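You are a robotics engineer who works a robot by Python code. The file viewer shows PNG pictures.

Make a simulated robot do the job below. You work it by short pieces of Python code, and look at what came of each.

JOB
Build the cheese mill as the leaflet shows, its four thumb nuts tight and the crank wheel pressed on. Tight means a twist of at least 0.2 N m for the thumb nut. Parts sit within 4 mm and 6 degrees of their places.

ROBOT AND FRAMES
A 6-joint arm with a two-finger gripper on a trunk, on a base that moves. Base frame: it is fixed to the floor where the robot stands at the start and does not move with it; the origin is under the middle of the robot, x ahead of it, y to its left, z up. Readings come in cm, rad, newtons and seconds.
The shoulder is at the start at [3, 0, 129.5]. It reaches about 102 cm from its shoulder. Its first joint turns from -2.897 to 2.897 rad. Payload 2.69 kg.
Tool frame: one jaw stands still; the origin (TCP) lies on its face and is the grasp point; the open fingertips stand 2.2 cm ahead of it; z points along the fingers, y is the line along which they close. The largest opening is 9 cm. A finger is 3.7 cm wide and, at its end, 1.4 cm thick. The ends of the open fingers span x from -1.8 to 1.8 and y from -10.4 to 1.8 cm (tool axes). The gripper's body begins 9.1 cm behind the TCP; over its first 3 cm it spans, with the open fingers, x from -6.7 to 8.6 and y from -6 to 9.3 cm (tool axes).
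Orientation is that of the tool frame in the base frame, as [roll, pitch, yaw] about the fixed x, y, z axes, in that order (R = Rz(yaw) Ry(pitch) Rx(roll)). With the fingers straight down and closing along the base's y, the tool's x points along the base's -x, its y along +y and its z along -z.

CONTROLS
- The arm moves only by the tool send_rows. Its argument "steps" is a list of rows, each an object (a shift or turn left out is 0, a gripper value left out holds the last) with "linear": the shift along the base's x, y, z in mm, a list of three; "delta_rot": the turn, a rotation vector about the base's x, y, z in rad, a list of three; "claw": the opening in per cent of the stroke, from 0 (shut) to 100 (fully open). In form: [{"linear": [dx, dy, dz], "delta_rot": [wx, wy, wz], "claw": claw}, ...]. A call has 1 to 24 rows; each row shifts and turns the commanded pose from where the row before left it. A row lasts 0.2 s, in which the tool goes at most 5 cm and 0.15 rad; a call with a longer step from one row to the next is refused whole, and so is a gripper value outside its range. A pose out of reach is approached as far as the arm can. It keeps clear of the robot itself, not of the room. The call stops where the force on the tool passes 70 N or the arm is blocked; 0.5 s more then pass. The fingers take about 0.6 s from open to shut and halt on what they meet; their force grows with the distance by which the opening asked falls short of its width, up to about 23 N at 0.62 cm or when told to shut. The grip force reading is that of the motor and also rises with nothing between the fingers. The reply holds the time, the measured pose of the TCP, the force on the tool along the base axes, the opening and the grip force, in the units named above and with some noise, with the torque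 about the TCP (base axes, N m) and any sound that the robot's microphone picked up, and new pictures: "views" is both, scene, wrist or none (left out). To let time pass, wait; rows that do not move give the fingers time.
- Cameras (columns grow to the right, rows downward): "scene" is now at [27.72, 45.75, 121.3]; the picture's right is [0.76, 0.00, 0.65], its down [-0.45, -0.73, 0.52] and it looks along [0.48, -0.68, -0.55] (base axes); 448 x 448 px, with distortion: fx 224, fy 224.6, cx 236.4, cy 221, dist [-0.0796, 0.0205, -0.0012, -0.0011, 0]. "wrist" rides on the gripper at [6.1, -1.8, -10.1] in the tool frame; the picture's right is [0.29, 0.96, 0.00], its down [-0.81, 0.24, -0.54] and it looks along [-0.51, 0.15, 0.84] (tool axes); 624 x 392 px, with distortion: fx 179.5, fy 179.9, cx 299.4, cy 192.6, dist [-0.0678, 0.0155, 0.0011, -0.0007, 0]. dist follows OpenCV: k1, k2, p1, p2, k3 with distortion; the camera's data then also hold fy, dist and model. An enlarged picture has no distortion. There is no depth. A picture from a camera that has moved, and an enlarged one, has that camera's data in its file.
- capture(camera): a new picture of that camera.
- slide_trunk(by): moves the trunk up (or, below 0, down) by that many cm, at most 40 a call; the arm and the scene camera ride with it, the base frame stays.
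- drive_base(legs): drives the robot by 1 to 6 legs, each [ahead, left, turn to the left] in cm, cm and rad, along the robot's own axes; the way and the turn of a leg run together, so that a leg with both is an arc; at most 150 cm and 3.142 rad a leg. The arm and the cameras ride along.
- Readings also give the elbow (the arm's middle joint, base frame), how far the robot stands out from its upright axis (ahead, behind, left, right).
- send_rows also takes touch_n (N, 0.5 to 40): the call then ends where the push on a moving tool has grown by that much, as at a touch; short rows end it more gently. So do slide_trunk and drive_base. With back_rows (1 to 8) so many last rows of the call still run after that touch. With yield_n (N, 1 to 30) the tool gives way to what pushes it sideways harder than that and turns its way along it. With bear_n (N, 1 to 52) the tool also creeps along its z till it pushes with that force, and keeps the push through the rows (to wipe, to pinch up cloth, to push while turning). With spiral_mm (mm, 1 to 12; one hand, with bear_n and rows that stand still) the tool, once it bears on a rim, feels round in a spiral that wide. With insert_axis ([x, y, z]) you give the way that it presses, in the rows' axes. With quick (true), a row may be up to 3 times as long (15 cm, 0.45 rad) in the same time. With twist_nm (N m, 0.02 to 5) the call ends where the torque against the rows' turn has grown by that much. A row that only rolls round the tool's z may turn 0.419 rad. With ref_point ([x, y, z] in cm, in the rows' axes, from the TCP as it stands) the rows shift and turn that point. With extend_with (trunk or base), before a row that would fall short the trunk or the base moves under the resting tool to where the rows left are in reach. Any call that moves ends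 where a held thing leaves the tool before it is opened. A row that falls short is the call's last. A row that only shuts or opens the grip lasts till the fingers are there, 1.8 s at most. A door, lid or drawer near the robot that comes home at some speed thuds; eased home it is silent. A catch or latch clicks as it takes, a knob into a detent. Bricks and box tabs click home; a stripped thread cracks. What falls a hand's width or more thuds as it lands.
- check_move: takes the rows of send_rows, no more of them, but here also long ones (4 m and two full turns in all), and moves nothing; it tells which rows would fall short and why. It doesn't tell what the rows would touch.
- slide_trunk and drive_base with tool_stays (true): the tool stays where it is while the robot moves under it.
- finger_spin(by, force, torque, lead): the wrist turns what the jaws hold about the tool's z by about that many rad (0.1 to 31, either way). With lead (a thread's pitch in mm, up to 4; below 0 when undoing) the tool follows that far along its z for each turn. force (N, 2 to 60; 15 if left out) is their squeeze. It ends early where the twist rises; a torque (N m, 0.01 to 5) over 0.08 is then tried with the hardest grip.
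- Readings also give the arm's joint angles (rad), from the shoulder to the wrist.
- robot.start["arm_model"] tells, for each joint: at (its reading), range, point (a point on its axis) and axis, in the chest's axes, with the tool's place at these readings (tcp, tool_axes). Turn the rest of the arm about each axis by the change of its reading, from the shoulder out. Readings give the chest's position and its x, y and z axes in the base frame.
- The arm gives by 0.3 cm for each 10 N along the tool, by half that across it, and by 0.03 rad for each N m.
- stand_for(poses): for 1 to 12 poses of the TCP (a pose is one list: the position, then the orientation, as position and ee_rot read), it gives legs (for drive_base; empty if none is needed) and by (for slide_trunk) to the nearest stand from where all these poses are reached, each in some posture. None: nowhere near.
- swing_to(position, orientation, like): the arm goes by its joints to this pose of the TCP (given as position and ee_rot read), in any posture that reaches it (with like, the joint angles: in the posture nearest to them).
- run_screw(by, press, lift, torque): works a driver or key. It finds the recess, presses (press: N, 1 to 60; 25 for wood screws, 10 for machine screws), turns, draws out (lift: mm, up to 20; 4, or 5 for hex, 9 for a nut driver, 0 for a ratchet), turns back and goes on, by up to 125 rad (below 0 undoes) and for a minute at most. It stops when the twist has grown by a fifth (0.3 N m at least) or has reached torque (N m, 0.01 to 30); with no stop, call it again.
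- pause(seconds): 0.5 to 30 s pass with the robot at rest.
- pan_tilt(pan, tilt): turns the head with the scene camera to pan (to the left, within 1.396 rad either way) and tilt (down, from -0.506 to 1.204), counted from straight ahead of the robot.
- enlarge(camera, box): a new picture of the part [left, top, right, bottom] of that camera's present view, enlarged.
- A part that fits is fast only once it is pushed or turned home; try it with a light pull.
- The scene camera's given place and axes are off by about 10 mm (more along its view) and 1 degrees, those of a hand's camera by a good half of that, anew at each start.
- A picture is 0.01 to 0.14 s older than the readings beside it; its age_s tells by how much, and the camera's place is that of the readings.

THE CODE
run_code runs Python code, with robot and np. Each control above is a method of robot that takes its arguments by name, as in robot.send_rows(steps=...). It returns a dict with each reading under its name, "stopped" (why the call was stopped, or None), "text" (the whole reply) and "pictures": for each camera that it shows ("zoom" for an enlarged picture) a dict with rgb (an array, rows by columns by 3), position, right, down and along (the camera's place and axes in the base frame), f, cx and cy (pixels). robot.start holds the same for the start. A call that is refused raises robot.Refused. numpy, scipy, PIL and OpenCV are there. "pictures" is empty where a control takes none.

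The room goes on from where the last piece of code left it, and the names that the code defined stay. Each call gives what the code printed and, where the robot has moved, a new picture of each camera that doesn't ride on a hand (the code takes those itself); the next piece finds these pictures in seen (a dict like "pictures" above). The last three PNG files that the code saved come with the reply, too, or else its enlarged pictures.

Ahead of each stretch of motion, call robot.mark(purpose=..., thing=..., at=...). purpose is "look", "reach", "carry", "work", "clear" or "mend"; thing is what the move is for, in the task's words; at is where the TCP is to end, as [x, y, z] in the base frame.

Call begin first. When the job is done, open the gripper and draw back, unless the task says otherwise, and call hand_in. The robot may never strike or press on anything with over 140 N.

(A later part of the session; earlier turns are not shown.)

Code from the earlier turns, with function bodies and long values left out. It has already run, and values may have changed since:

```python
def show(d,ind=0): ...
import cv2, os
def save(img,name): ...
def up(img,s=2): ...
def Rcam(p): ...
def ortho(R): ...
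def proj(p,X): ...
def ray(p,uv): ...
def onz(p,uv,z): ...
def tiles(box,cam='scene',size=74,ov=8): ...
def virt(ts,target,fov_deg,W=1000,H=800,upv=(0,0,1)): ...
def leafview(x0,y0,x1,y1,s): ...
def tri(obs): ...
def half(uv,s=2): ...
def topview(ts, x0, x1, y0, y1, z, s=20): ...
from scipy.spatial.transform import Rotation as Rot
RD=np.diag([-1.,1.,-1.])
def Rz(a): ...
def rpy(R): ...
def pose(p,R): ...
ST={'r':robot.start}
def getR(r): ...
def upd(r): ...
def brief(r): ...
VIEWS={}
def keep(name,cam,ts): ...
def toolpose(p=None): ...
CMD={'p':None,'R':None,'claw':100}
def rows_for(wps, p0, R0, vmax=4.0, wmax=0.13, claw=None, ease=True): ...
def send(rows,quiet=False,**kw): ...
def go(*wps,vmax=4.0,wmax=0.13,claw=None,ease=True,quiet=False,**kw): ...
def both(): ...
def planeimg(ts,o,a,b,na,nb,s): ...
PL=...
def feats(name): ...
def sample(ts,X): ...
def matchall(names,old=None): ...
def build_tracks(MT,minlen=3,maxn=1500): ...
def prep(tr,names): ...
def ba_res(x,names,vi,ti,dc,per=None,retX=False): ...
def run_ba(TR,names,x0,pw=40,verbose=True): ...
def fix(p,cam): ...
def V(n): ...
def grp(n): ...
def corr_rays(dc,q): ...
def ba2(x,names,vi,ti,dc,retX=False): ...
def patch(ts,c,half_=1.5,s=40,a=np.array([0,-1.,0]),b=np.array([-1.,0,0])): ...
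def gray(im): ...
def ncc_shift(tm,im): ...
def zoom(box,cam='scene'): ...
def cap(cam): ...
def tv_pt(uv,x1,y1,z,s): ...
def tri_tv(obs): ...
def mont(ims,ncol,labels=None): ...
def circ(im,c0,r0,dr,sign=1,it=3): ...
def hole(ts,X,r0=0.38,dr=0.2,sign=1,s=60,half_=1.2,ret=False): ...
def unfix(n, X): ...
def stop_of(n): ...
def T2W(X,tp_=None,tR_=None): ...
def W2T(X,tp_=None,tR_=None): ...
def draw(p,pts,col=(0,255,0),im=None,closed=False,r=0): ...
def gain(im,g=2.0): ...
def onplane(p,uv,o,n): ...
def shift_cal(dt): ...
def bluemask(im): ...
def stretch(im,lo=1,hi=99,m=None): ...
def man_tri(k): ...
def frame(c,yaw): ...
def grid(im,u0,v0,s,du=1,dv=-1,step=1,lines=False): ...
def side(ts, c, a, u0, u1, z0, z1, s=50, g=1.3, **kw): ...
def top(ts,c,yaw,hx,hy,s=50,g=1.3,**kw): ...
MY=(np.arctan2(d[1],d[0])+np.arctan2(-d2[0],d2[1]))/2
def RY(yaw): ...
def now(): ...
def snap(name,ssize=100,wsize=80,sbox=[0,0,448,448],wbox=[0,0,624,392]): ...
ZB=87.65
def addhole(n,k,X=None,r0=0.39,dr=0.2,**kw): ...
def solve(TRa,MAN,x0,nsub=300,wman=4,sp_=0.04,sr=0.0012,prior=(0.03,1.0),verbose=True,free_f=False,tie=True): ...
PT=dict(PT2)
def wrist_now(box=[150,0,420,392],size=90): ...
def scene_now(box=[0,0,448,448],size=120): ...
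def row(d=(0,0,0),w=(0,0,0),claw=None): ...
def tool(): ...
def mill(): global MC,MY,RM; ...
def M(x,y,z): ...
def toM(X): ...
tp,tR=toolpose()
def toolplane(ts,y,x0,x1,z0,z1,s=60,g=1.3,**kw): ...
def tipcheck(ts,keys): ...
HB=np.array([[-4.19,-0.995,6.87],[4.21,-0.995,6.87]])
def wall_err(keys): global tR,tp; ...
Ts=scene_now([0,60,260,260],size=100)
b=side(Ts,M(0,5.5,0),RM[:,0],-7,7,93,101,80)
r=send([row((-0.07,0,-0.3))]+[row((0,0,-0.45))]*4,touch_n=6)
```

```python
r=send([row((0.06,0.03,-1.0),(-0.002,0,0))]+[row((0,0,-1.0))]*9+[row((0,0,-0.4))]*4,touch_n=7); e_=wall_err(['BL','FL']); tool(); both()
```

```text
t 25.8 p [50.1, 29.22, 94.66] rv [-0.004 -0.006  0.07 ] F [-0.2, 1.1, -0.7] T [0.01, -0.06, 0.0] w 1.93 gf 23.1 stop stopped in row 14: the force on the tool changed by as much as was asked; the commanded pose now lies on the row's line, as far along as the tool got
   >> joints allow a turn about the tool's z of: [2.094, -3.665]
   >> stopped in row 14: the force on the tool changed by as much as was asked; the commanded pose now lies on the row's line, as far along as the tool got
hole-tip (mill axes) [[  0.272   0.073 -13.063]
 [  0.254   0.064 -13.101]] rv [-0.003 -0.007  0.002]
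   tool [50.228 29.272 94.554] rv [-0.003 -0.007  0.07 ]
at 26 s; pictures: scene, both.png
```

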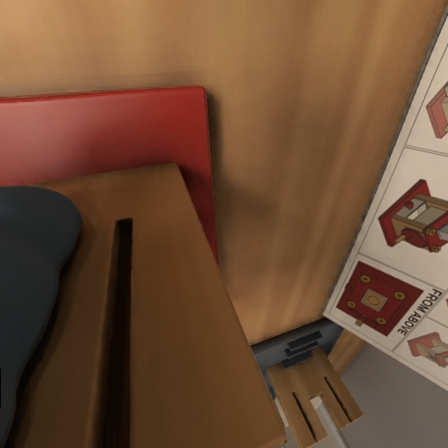

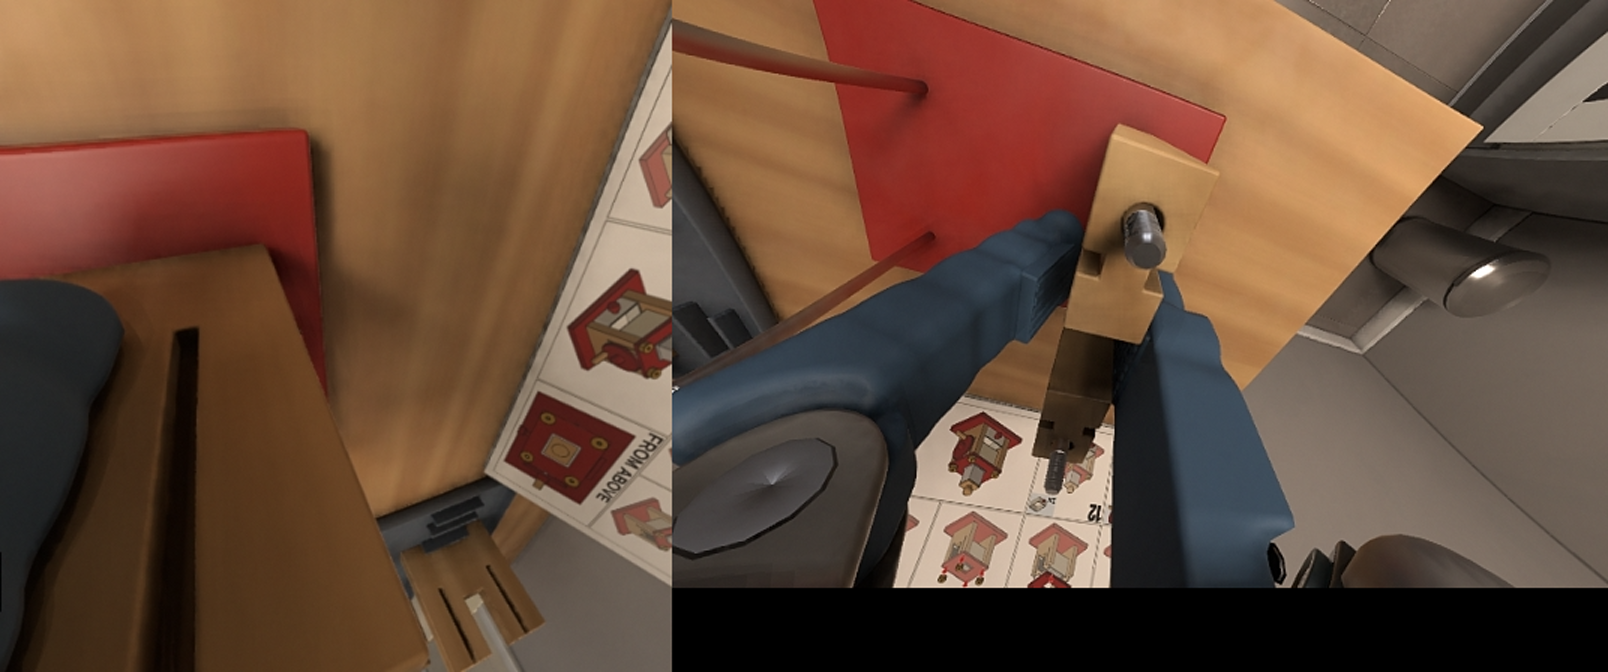

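```python
Ts,Tw=snap('7'); tp,tR=toolpose()
def baseov(ts,s=40):
    im=top(ts,M(0,0,ZB),MY,9,12,s)
    cv2.rectangle(im,(int(2*s),int(1.5*s)),(int(22*s),int(16.5*s)),(0,255,255),1)
    for a in(-4.2,4.2):
        for b in(-5.5,5.5): cv2.circle(im,(int((12-b)*s),int((9-a)*s)),int(0.3*s),(0,255,255),1)
    return im
save(np.hstack([baseov(Tw),baseov(Ts)[:,:400]]),'b.png')
save(tipcheck(Tw,['FL','BL','FR','BR']),'t.png')
```

```text
at 26 s; pictures: b.png, t.png
```

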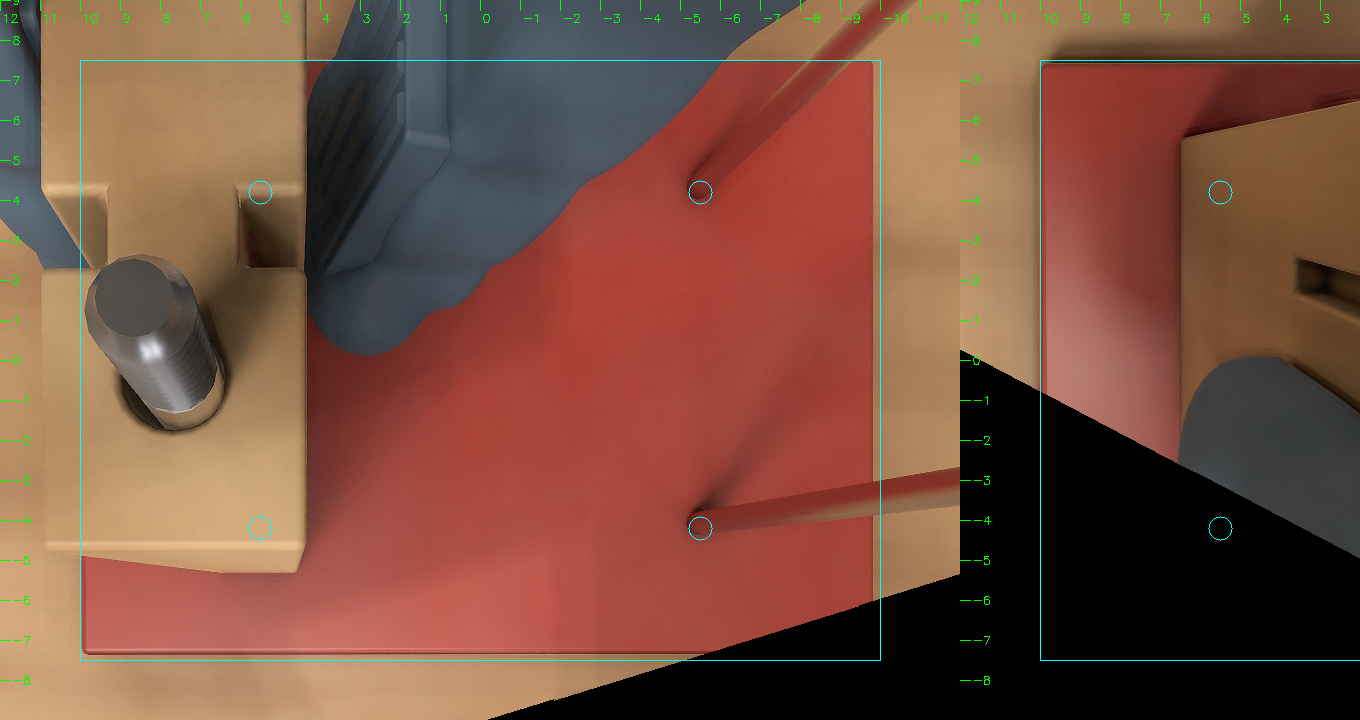

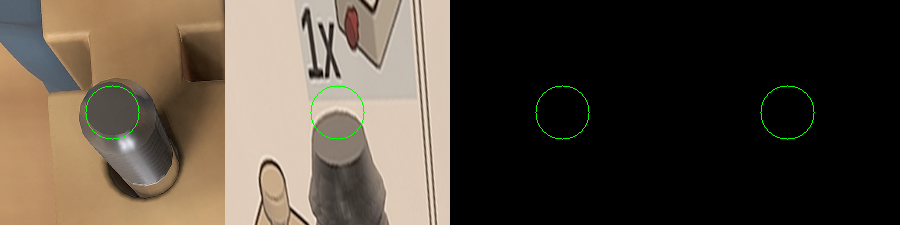

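```python
CMD['p']=np.array([50.10,29.15,94.55]); CMD['R']=Rot.from_rotvec([0.001,-0.002,0]).as_matrix()@RY(0.069)
def rv(R): return Rot.from_matrix(R).as_rotvec()
def Rv(w): return Rot.from_rotvec(w).as_matrix()
def send(rows,quiet=False,blend=0.25,**kw):
    global tp,tR
    r=None
    for i in range(0,len(rows),24):
        part=rows[i:i+24]; r=upd(robot.send_rows(steps=part,**kw)); tp,tR=toolpose()
        special=any(k in kw for k in('bear_n','yield_n','spiral_mm'))
        n=len(part)
        import re
        m=re.search(r'row (\d+)',r['stopped'] or '')
        if r['stopped'] and m: n=int(m.group(1))
        for q in part[:n]:
            CMD['p']=CMD['p']+np.array(q.get('linear',[0,0,0]))/10; CMD['R']=Rv(q.get('delta_rot',[0,0,0]))@CMD['R']
        if special or (r['stopped'] and ('lies on the row' not in r['stopped'] or 'back_rows' in kw)):
            CMD['p']=tp.copy(); CMD['R']=tR.copy()
        elif r['stopped']:
            d=np.array(part[n-1]['linear']); w=np.array(part[n-1]['delta_rot'])
            if np.linalg.norm(d)>0: d=d/np.linalg.norm(d); CMD['p']=CMD['p']+d*(d@(tp-CMD['p']))
            if np.linalg.norm(w)>0.01: CMD['R']=tR.copy()
        elif np.linalg.norm(r['force'])<4:
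            CMD['p']=CMD['p']+blend*(tp-CMD['p']); CMD['R']=Rv(blend*rv(tR@CMD['R'].T))@CMD['R']
        if r['stopped']: break
    if not quiet:
        brief(r); print('   tool',tp,'rv',rv(tR@RD.T),'err',tp-CMD['p'],rv(tR@CMD['R'].T))
    return r
def brief(r):
    print('t',r.get('time'),'F',r['force'],'T',r['ft_torque'],'w',r['grip_width'],'gf',r['finger_force'],'q',r['joint angles'])
    known=('time','position','ee_rot','force:','ft_torque','grip_width','finger_force','joint angles','elbow','trunk travel','robot x','stands out','chest','head pan','joints allow')
    for l in r['text'].split('\n'):
        if not l.startswith(known): print('   >>',l)
def path(*wps,vmax=4.0,wmax=0.13,claw=None,ease=True,start=None):
    p0,R0_=(CMD['p'],CMD['R']) if start is None else start
    return rows_for(wps,p0,R0_,vmax,wmax,claw,ease)
def endof(rows,start=None):
    p,R=(CMD['p'],CMD['R']) if start is None else start
    for q in rows: p=p+np.array(q['linear'])/10; R=Rv(q['delta_rot'])@R
    return p,R
def go(*wps,vmax=4.0,wmax=0.13,claw=None,ease=True,**kw):
    return send(path(*wps,vmax=vmax,wmax=wmax,claw=claw,ease=ease),**kw)
w2c=(PT['wh2']+PT['wh3'])/2; d=PT['wh2']-PT['wh3']; w2y=np.arctan2(d[1],d[0]); print(w2c,w2y)
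robot.mark(purpose='clear',thing='first side wall',at=M(0,6.8,105).tolist())
rows=[row(claw=36),row(RM@[0,0.3,0.3])]
rows+=path((M(0,6.8,104.5),None),vmax=3.5,start=endof(rows))
r=send(rows)
g2=w2c+Rz(w2y)@[0,1.3,0]
robot.mark(purpose='reach',thing='second side wall',at=[g2[0],g2[1],93.2])
r=go((M(1.5,3.5,106),None),((66,2,106),RY(w2y)),((g2[0]-1,g2[1]+0.7,103.5),None),((g2[0],g2[1],101.3),None),vmax=4)
Ts,Tw=snap('8'); both()
save(np.hstack([top(Tw,w2c,w2y,7,3.5,55),top(Ts,w2c,w2y,7,3.5,55)]),'wall.png')
```

```text
[73.006 -8.674 97.795] 0.03863283271921917
t 27.6 F [-0.2, -0.2, 0.0] T [0.0, 0.03, 0.02] w 3.24 gf 0.1 q [-0.845, 0.813, 0.0, 1.616, -0.01, 0.709, 0.784]
   tool [ 50.08   29.695 104.522] rv [-0.003 -0.008  0.07 ] err [0.07  0.167 0.017] [-0.003 -0.004  0.   ]
t 31.3 F [-0.7, 0.2, 0.4] T [-0.01, 0.02, -0.03] w 3.24 gf 0.1 q [-0.122, 0.93, 0.0, 1.473, 0.002, 0.735, 0.086]
   tool [ 72.876  -7.429 101.381] rv [ 0.001 -0.002  0.036] err [-0.06  -0.041  0.061] [ 0.001 -0.001 -0.002]
at 31 s; pictures: scene, both.png, wall.png
```

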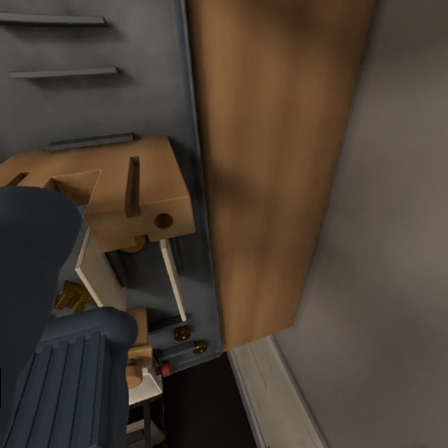

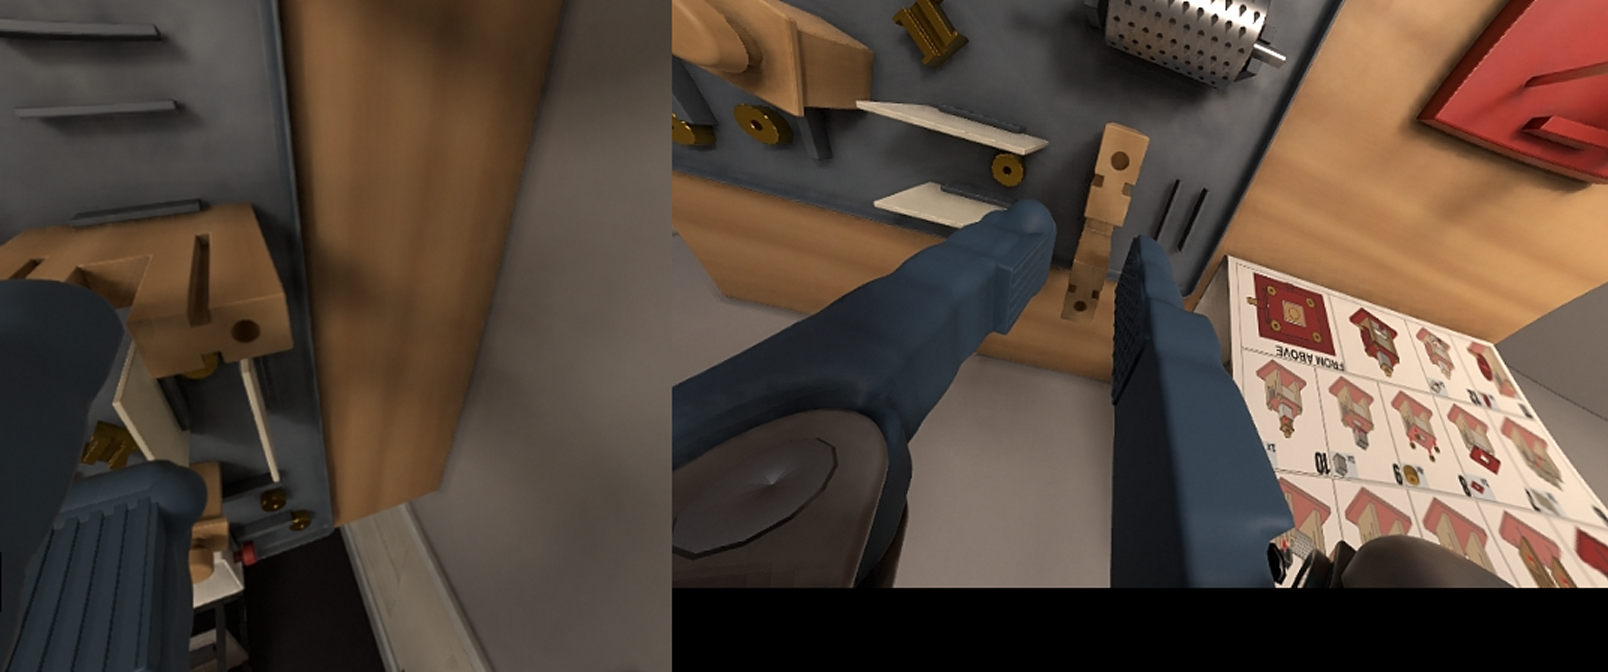

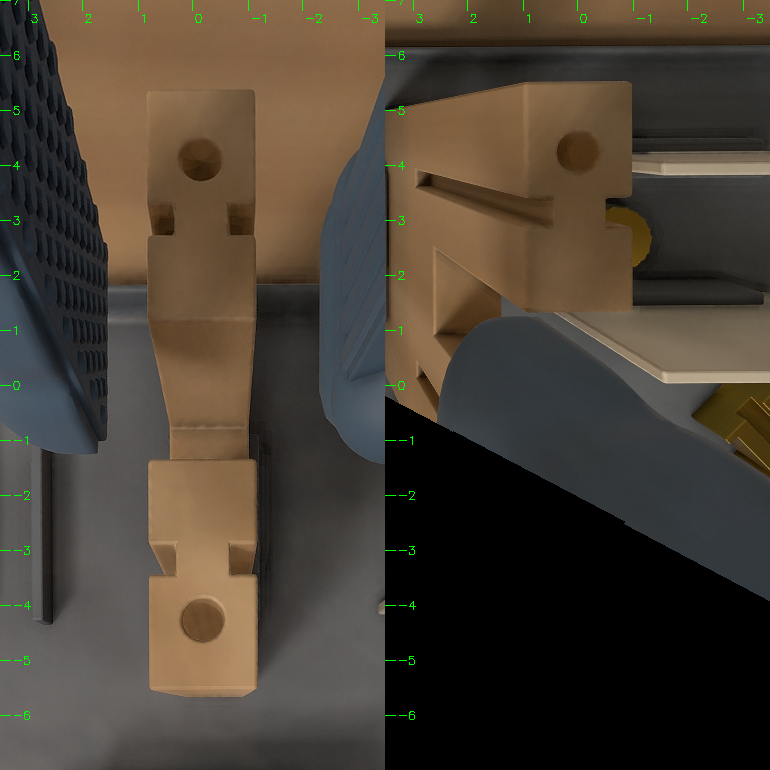

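```python
ims=[addhole('w8','wh2'),addhole('w8','wh3'),addhole('s8','wh2')]
print(tri_tv([(V(n)[0]['position'],hole(V(n),PT['wh2'],0.39,0.2)[0]) for n in('w8','s8')]),PT['wh2'])
save(mont([top(V(n),(74,-18,92.9),0,7,8,45,lines=False) for n in['w8','s8','w5','s4']],2,['w8','s8','w5','s4']),'a.png')
```

```text
(array([77.241, -8.63 , 97.615]), array([0.013, 0.005])) [77.223 -8.511 97.781]
at 31 s; pictures: a.png
```

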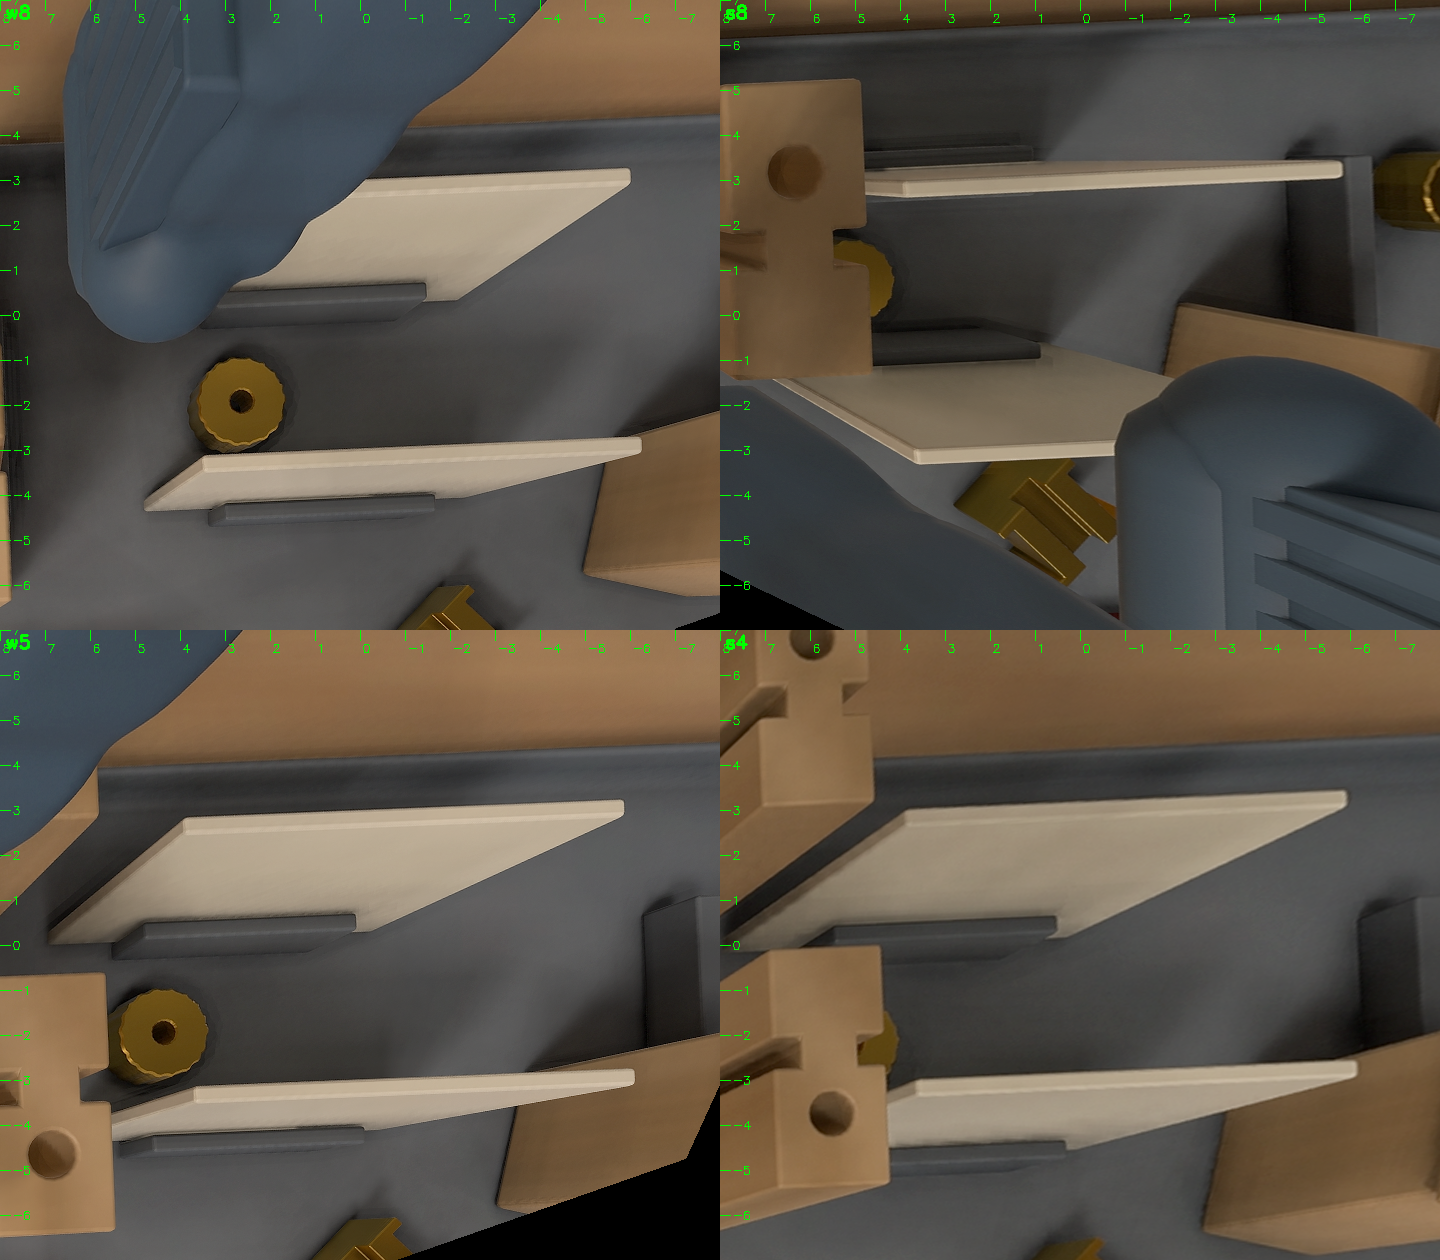

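```python
w2c_=w2c+np.array([0.0,-0.13,0])
a=w2c_+Rz(w2y)@[0,1.28,0]; b=w2c_+Rz(w2y)@[0,1.05,0]
rows=path(((a[0],a[1],99.5),RY(w2y)),((a[0],a[1],94.2),None),((b[0],b[1],93.15),None),vmax=1.8,claw=33)
r=send(rows+[row(claw=22),row(claw=0),row()])
Tw=wrist_now(); both()
h0,_=hole(Tw,PT['wh2']+[0,-0.13,0],0.39,0.25); h1,_=hole(Tw,PT['wh3']+[0,-0.13,0],0.39,0.25)
print('in hand',W2T(h0),W2T(h1))
save(top(Tw,w2c,w2y,7,3.5,55),'wall.png')
```

```text
t 34.3 F [0.2, -0.1, 0.5] T [-0.01, 0.01, 0.01] w 1.94 gf 22.5 q [-0.117, 1.082, 0.0, 1.421, 0.0, 0.639, 0.079]
   >> mean force: [-0.27, 0.05, 0.2]
   tool [73.04  -7.804 93.249] rv [0.001 0.002 0.036] err [ 0.056 -0.037  0.074] [ 0.     0.002 -0.002]
in hand [-4.251 -0.985 -4.541] [ 4.284 -0.967 -4.553]
at 34 s; pictures: scene, both.png, wall.png
```

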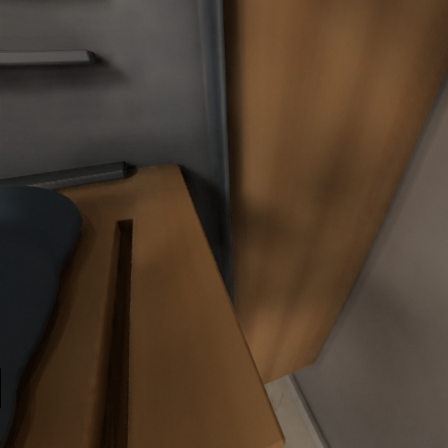

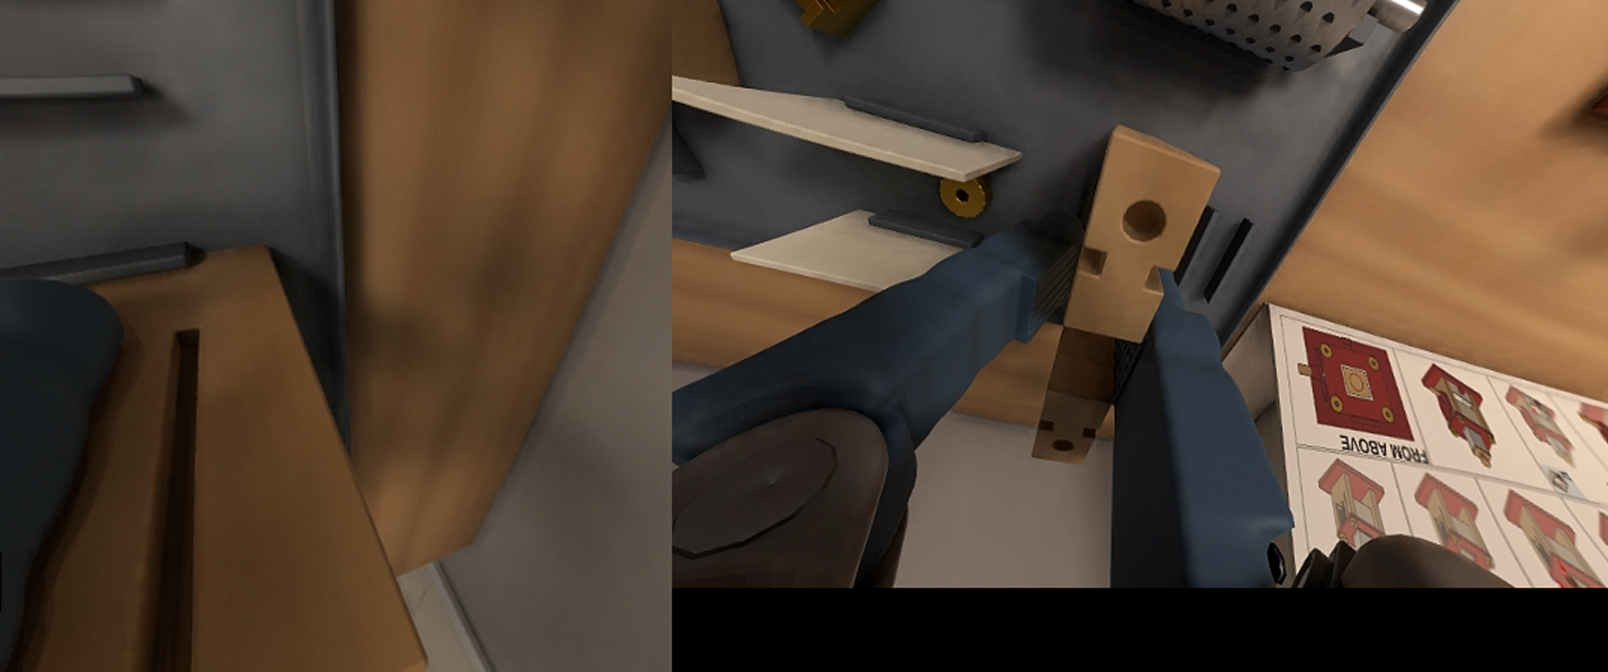

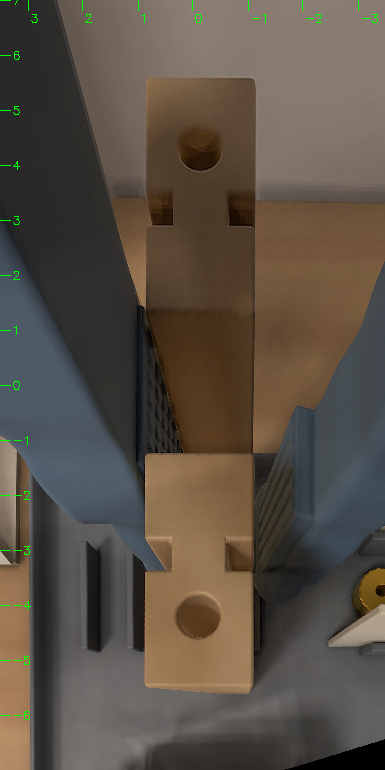

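```python
robot.mark(purpose='carry',thing='second side wall',at=M(0,-4.5,94.5).tolist())
r=go((CMD['p']+[0,0,3.0],None),((71.5,-7,101.5),None),((62,3,109.5),RY(MY)),(M(1,-6.5,110.5),None),(M(0,-4.5,110),None),(M(0,-4.5,108.3),None),vmax=3.2)
e_=wall_err(['BR','FR'])
Ts,Tw=snap('9'); both()
def rodside(ts,yy,z0=90,z1=101,s=70):
    b=side(ts,M(0,yy,0),RM[:,0],-7,7,z0,z1,s)
    for xx in(-4.2,4.2):
        for e2 in(-0.3,0.3): cv2.line(b,(int((xx+e2+7)*s),0),(int((xx+e2+7)*s),2000),(0,255,255),1)
    return b
save(rodside(Ts,-5.5),'a.png'); save(baseov(Tw),'b.png'); print(toM(Ts[0]['position']))
```

```text
t 38.6 F [1.0, 0.0, -1.5] T [0.02, 0.02, -0.01] w 1.94 gf 22.9 q [-0.688, 0.625, 0.0, 1.881, 0.0, 0.634, 0.616]
   tool [ 50.605  18.26  108.343] rv [-0.002 -0.001  0.072] err [-0.113  0.046  0.032] [-0.001 -0.001  0.003]
hole-tip (mill axes) [[-0.136  0.082  0.713]
 [-0.155  0.041  0.719]] rv [-0.002 -0.001  0.004]
[  4.469  -0.23  113.155]
at 39 s; pictures: scene, both.png, a.png, b.png
```

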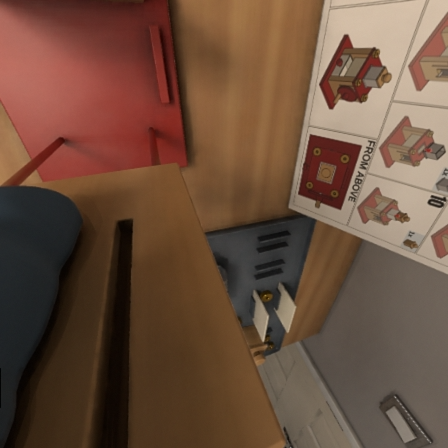

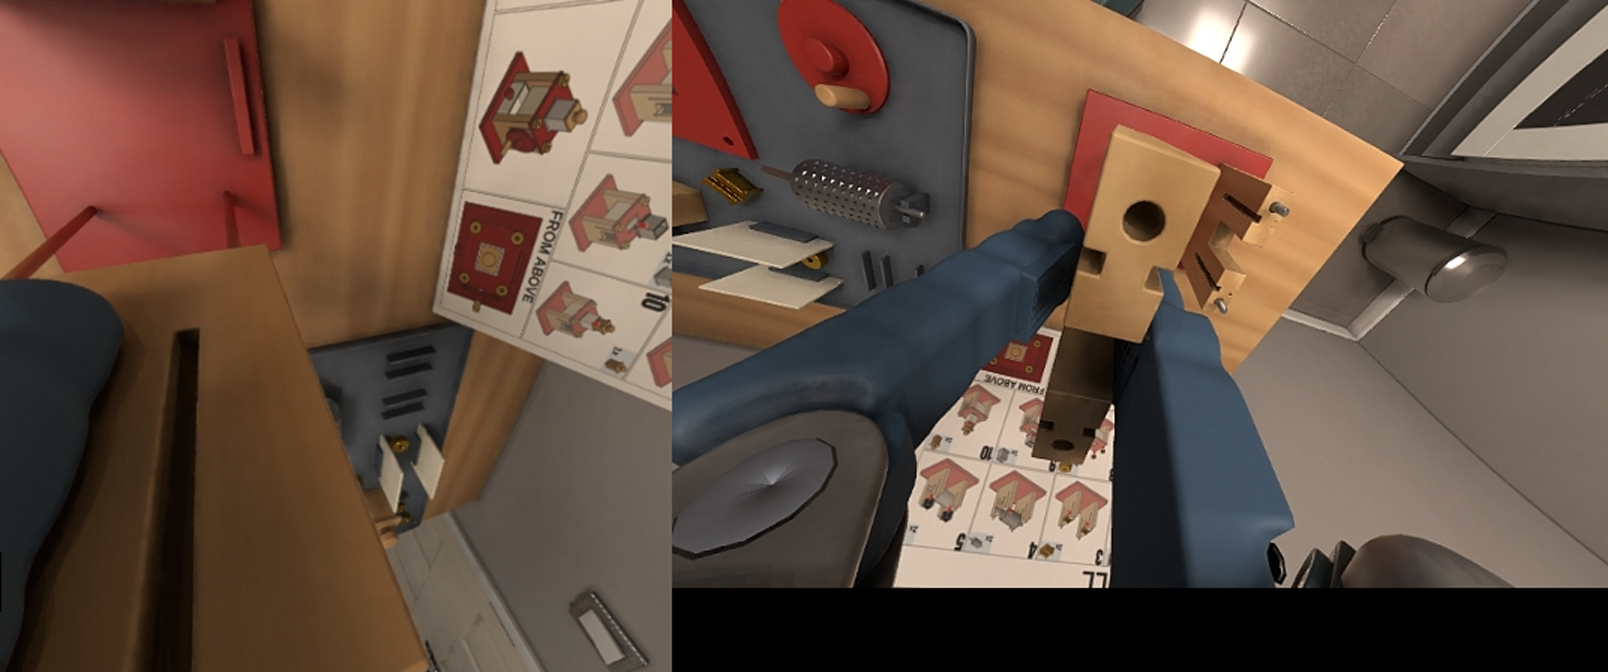

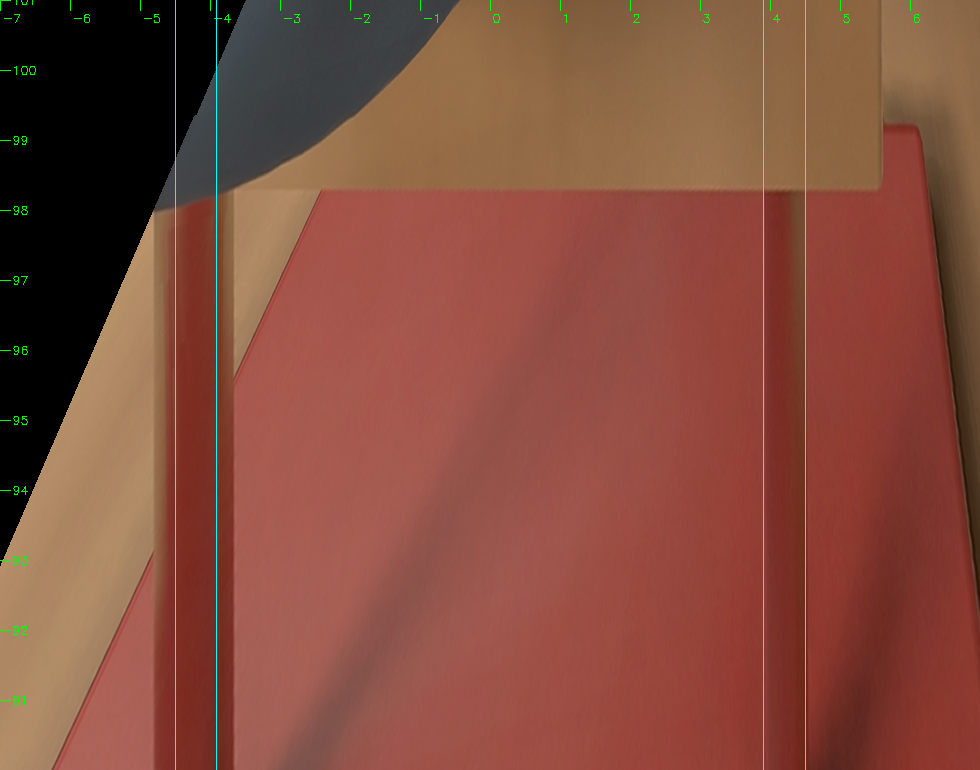

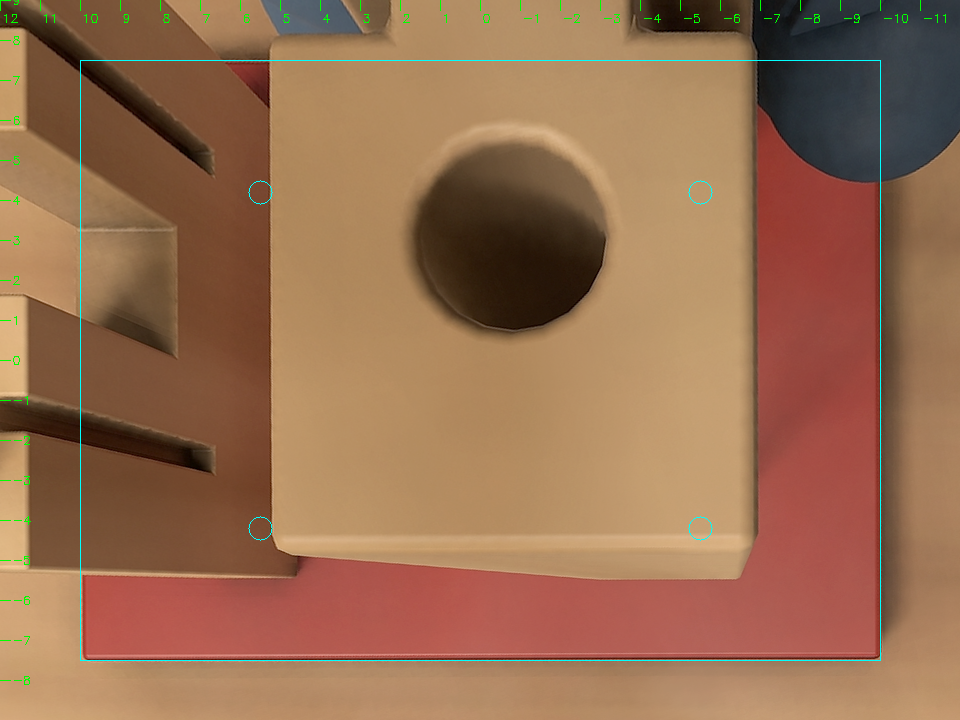

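```python
r=send([row((0.09,-0.03,-0.35),(0,0,-0.002))]+[row((0,0,-0.45))]*3+[row((-0.03,0,-1.0))]+[row((0,0,-1.0))]*10+[row((0,0,-0.4))]*4,touch_n=7); e_=wall_err(['BR','FR']); both()
```

```text
t 45.3 F [-0.9, 0.1, -1.4] T [0.0, 0.01, -0.04] w 1.93 gf 22.5 q [-0.684, 0.897, 0.0, 1.848, 0.002, 0.394, 0.613]
   >> stopped in row 19: the force on the tool changed by as much as was asked; the commanded pose now lies on the row's line, as far along as the tool got
   tool [50.729 18.129 94.525] rv [-0.002  0.002  0.071] err [-0.049 -0.056  0.   ] [-0.002  0.002  0.004]
hole-tip (mill axes) [[ -0.042  -0.064 -13.117]
 [ -0.061  -0.094 -13.087]] rv [-0.002  0.002  0.003]
at 45 s; pictures: scene, both.png
```

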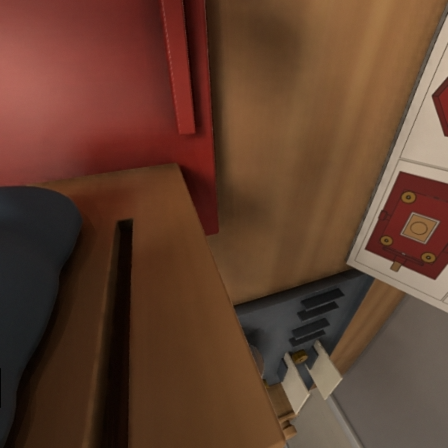

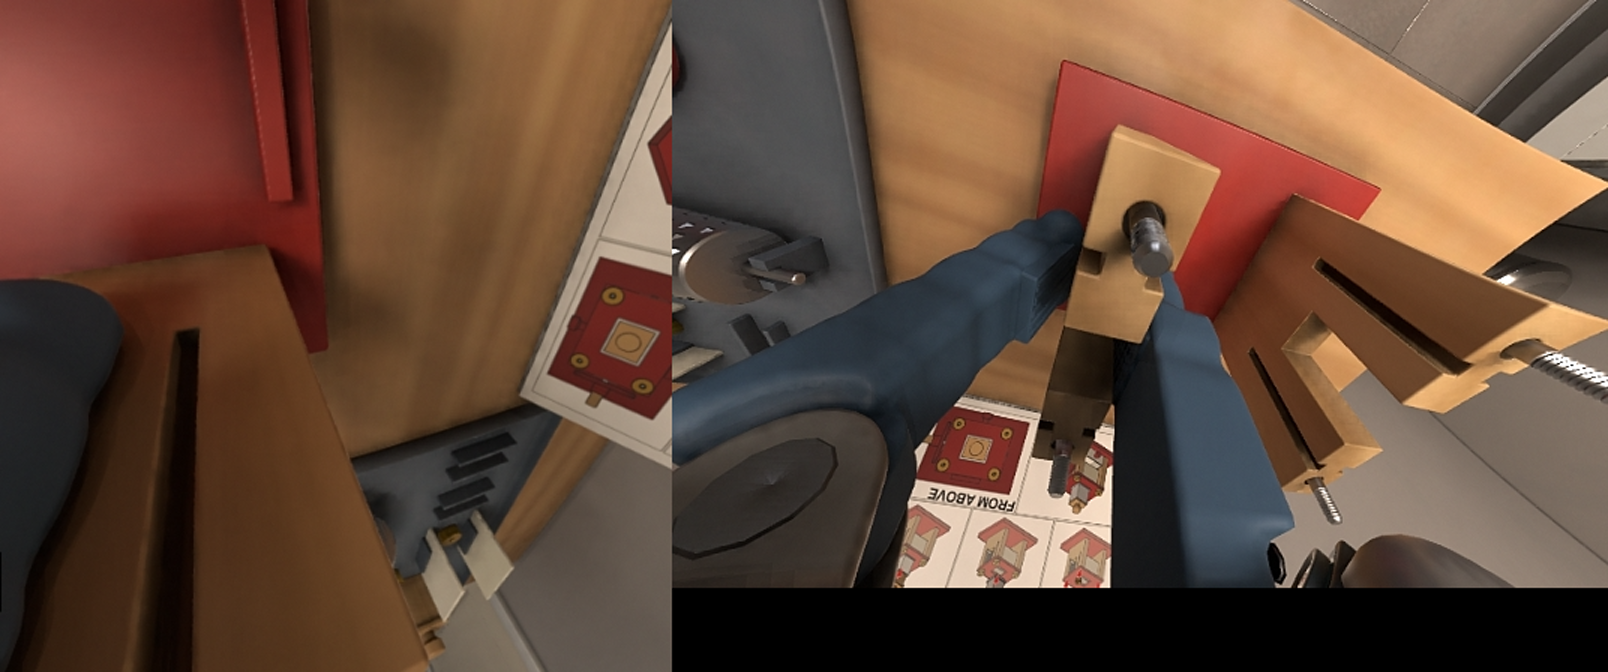

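```python
ns=['s3','s4','w4','w8','w9','w2']
save(mont([top(V(n),(65.4,-24,88.2),0,3,3,80,g=1.7) for n in ns],3,ns),'a.png')
def leafp(ts,x0,y0,x1,y1,s):
    o,a,b=PL['leaf'][:3]
    return planeimg(ts,o+a*x0+b*y0,a,b,x1-x0,y1-y0,s)
save(leafp(V('s6'),0,0,42,32,38),'l.png')
```

```text
at 45 s; pictures: a.png, l.png
```

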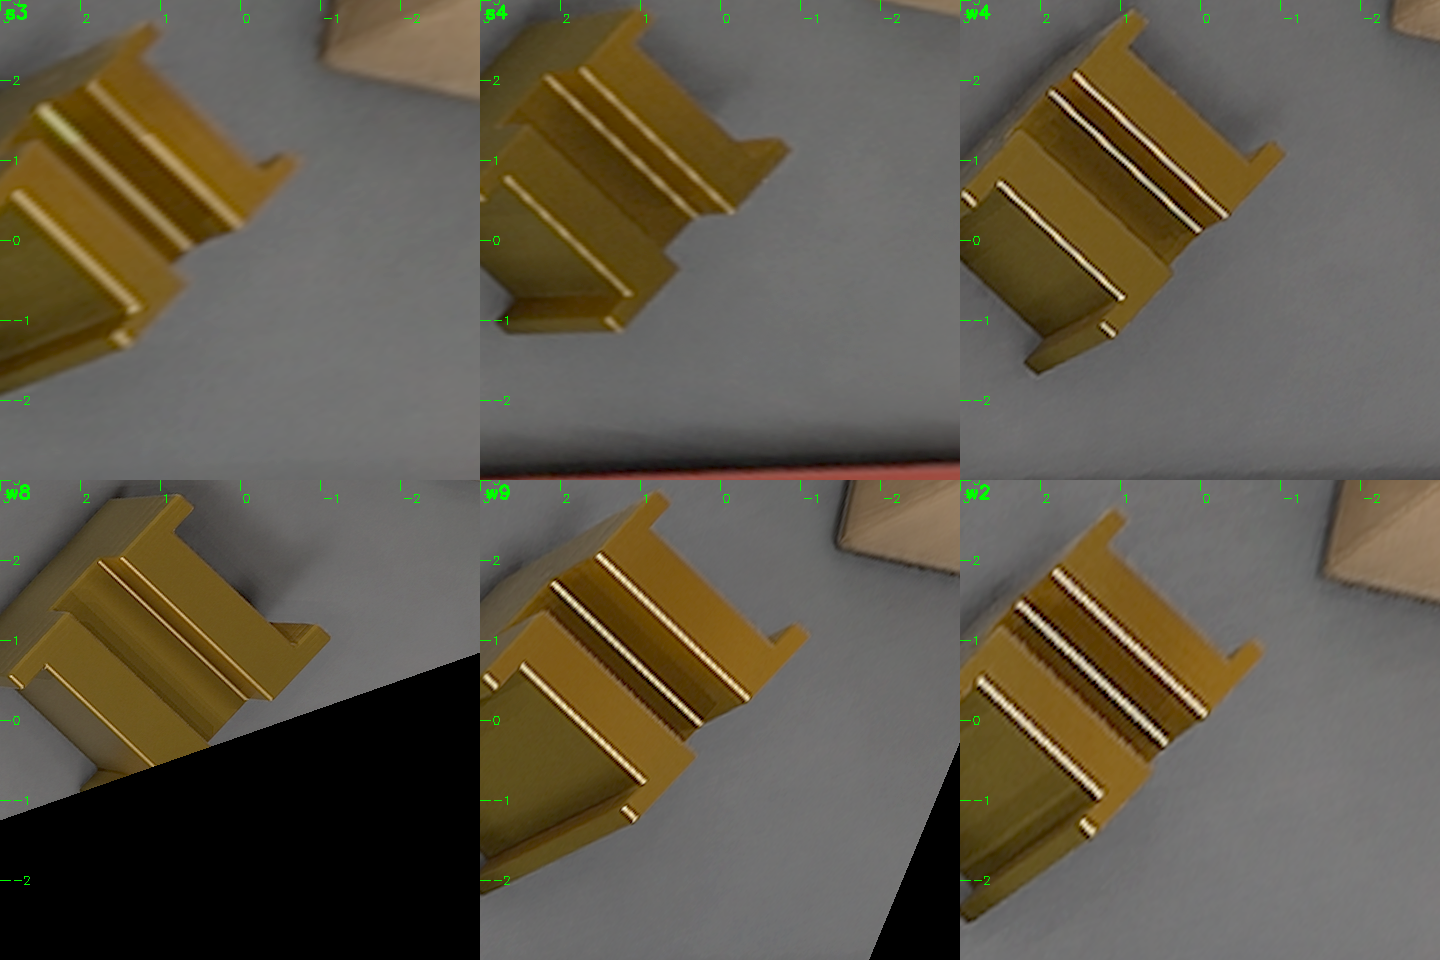

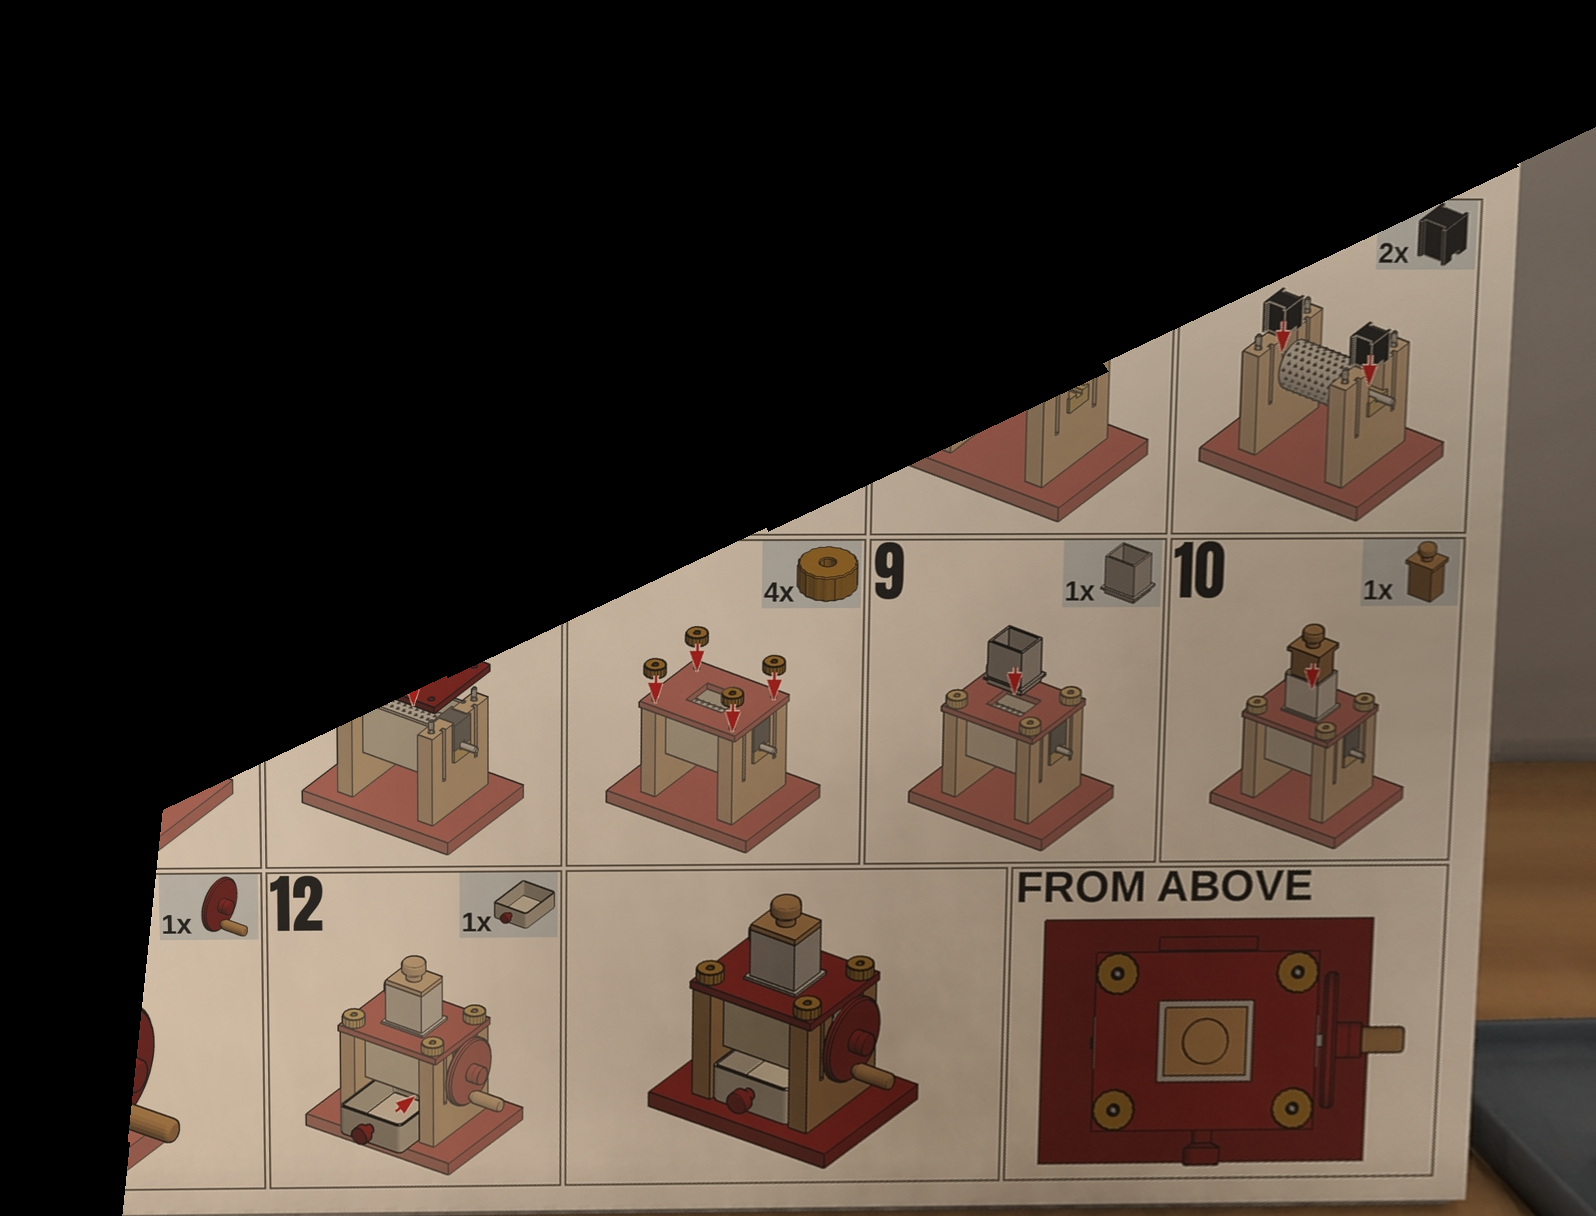

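```python
tp,tR=toolpose(VIEWS['w8']['ts'][0])
vh=virt(V('w8'),T2W((-3,5,-5.5)),60,1000,800,upv=-tR[:,2]); im=gain(vh['rgb'],1.8)
sp0=VIEWS['s8']['ts'][0]; sp1=V('s8')[0]
print(W2T(sp0['position']),W2T(sp1['position']))
draw(vh,[sp0['position']],im=im,r=6); draw(vh,[sp1['position']],im=im,r=6,col=(255,0,0))
draw(vh,[sp0['position'],sp0['position']-3*sp0['along']],im=im)
save(im,'a.png')
print(ST['r']['stands out'],ST['r']['position'],ST['r']['robot x, y, heading'])
```

```text
[-3.521  5.052 -6.979] [-4.636  4.278 -4.994]
[50.5, 27.0, 44.7, 27.0] [50.72, 18.22, 94.62] [7.04, -15.12, -0.003]
at 45 s; pictures: a.png
```

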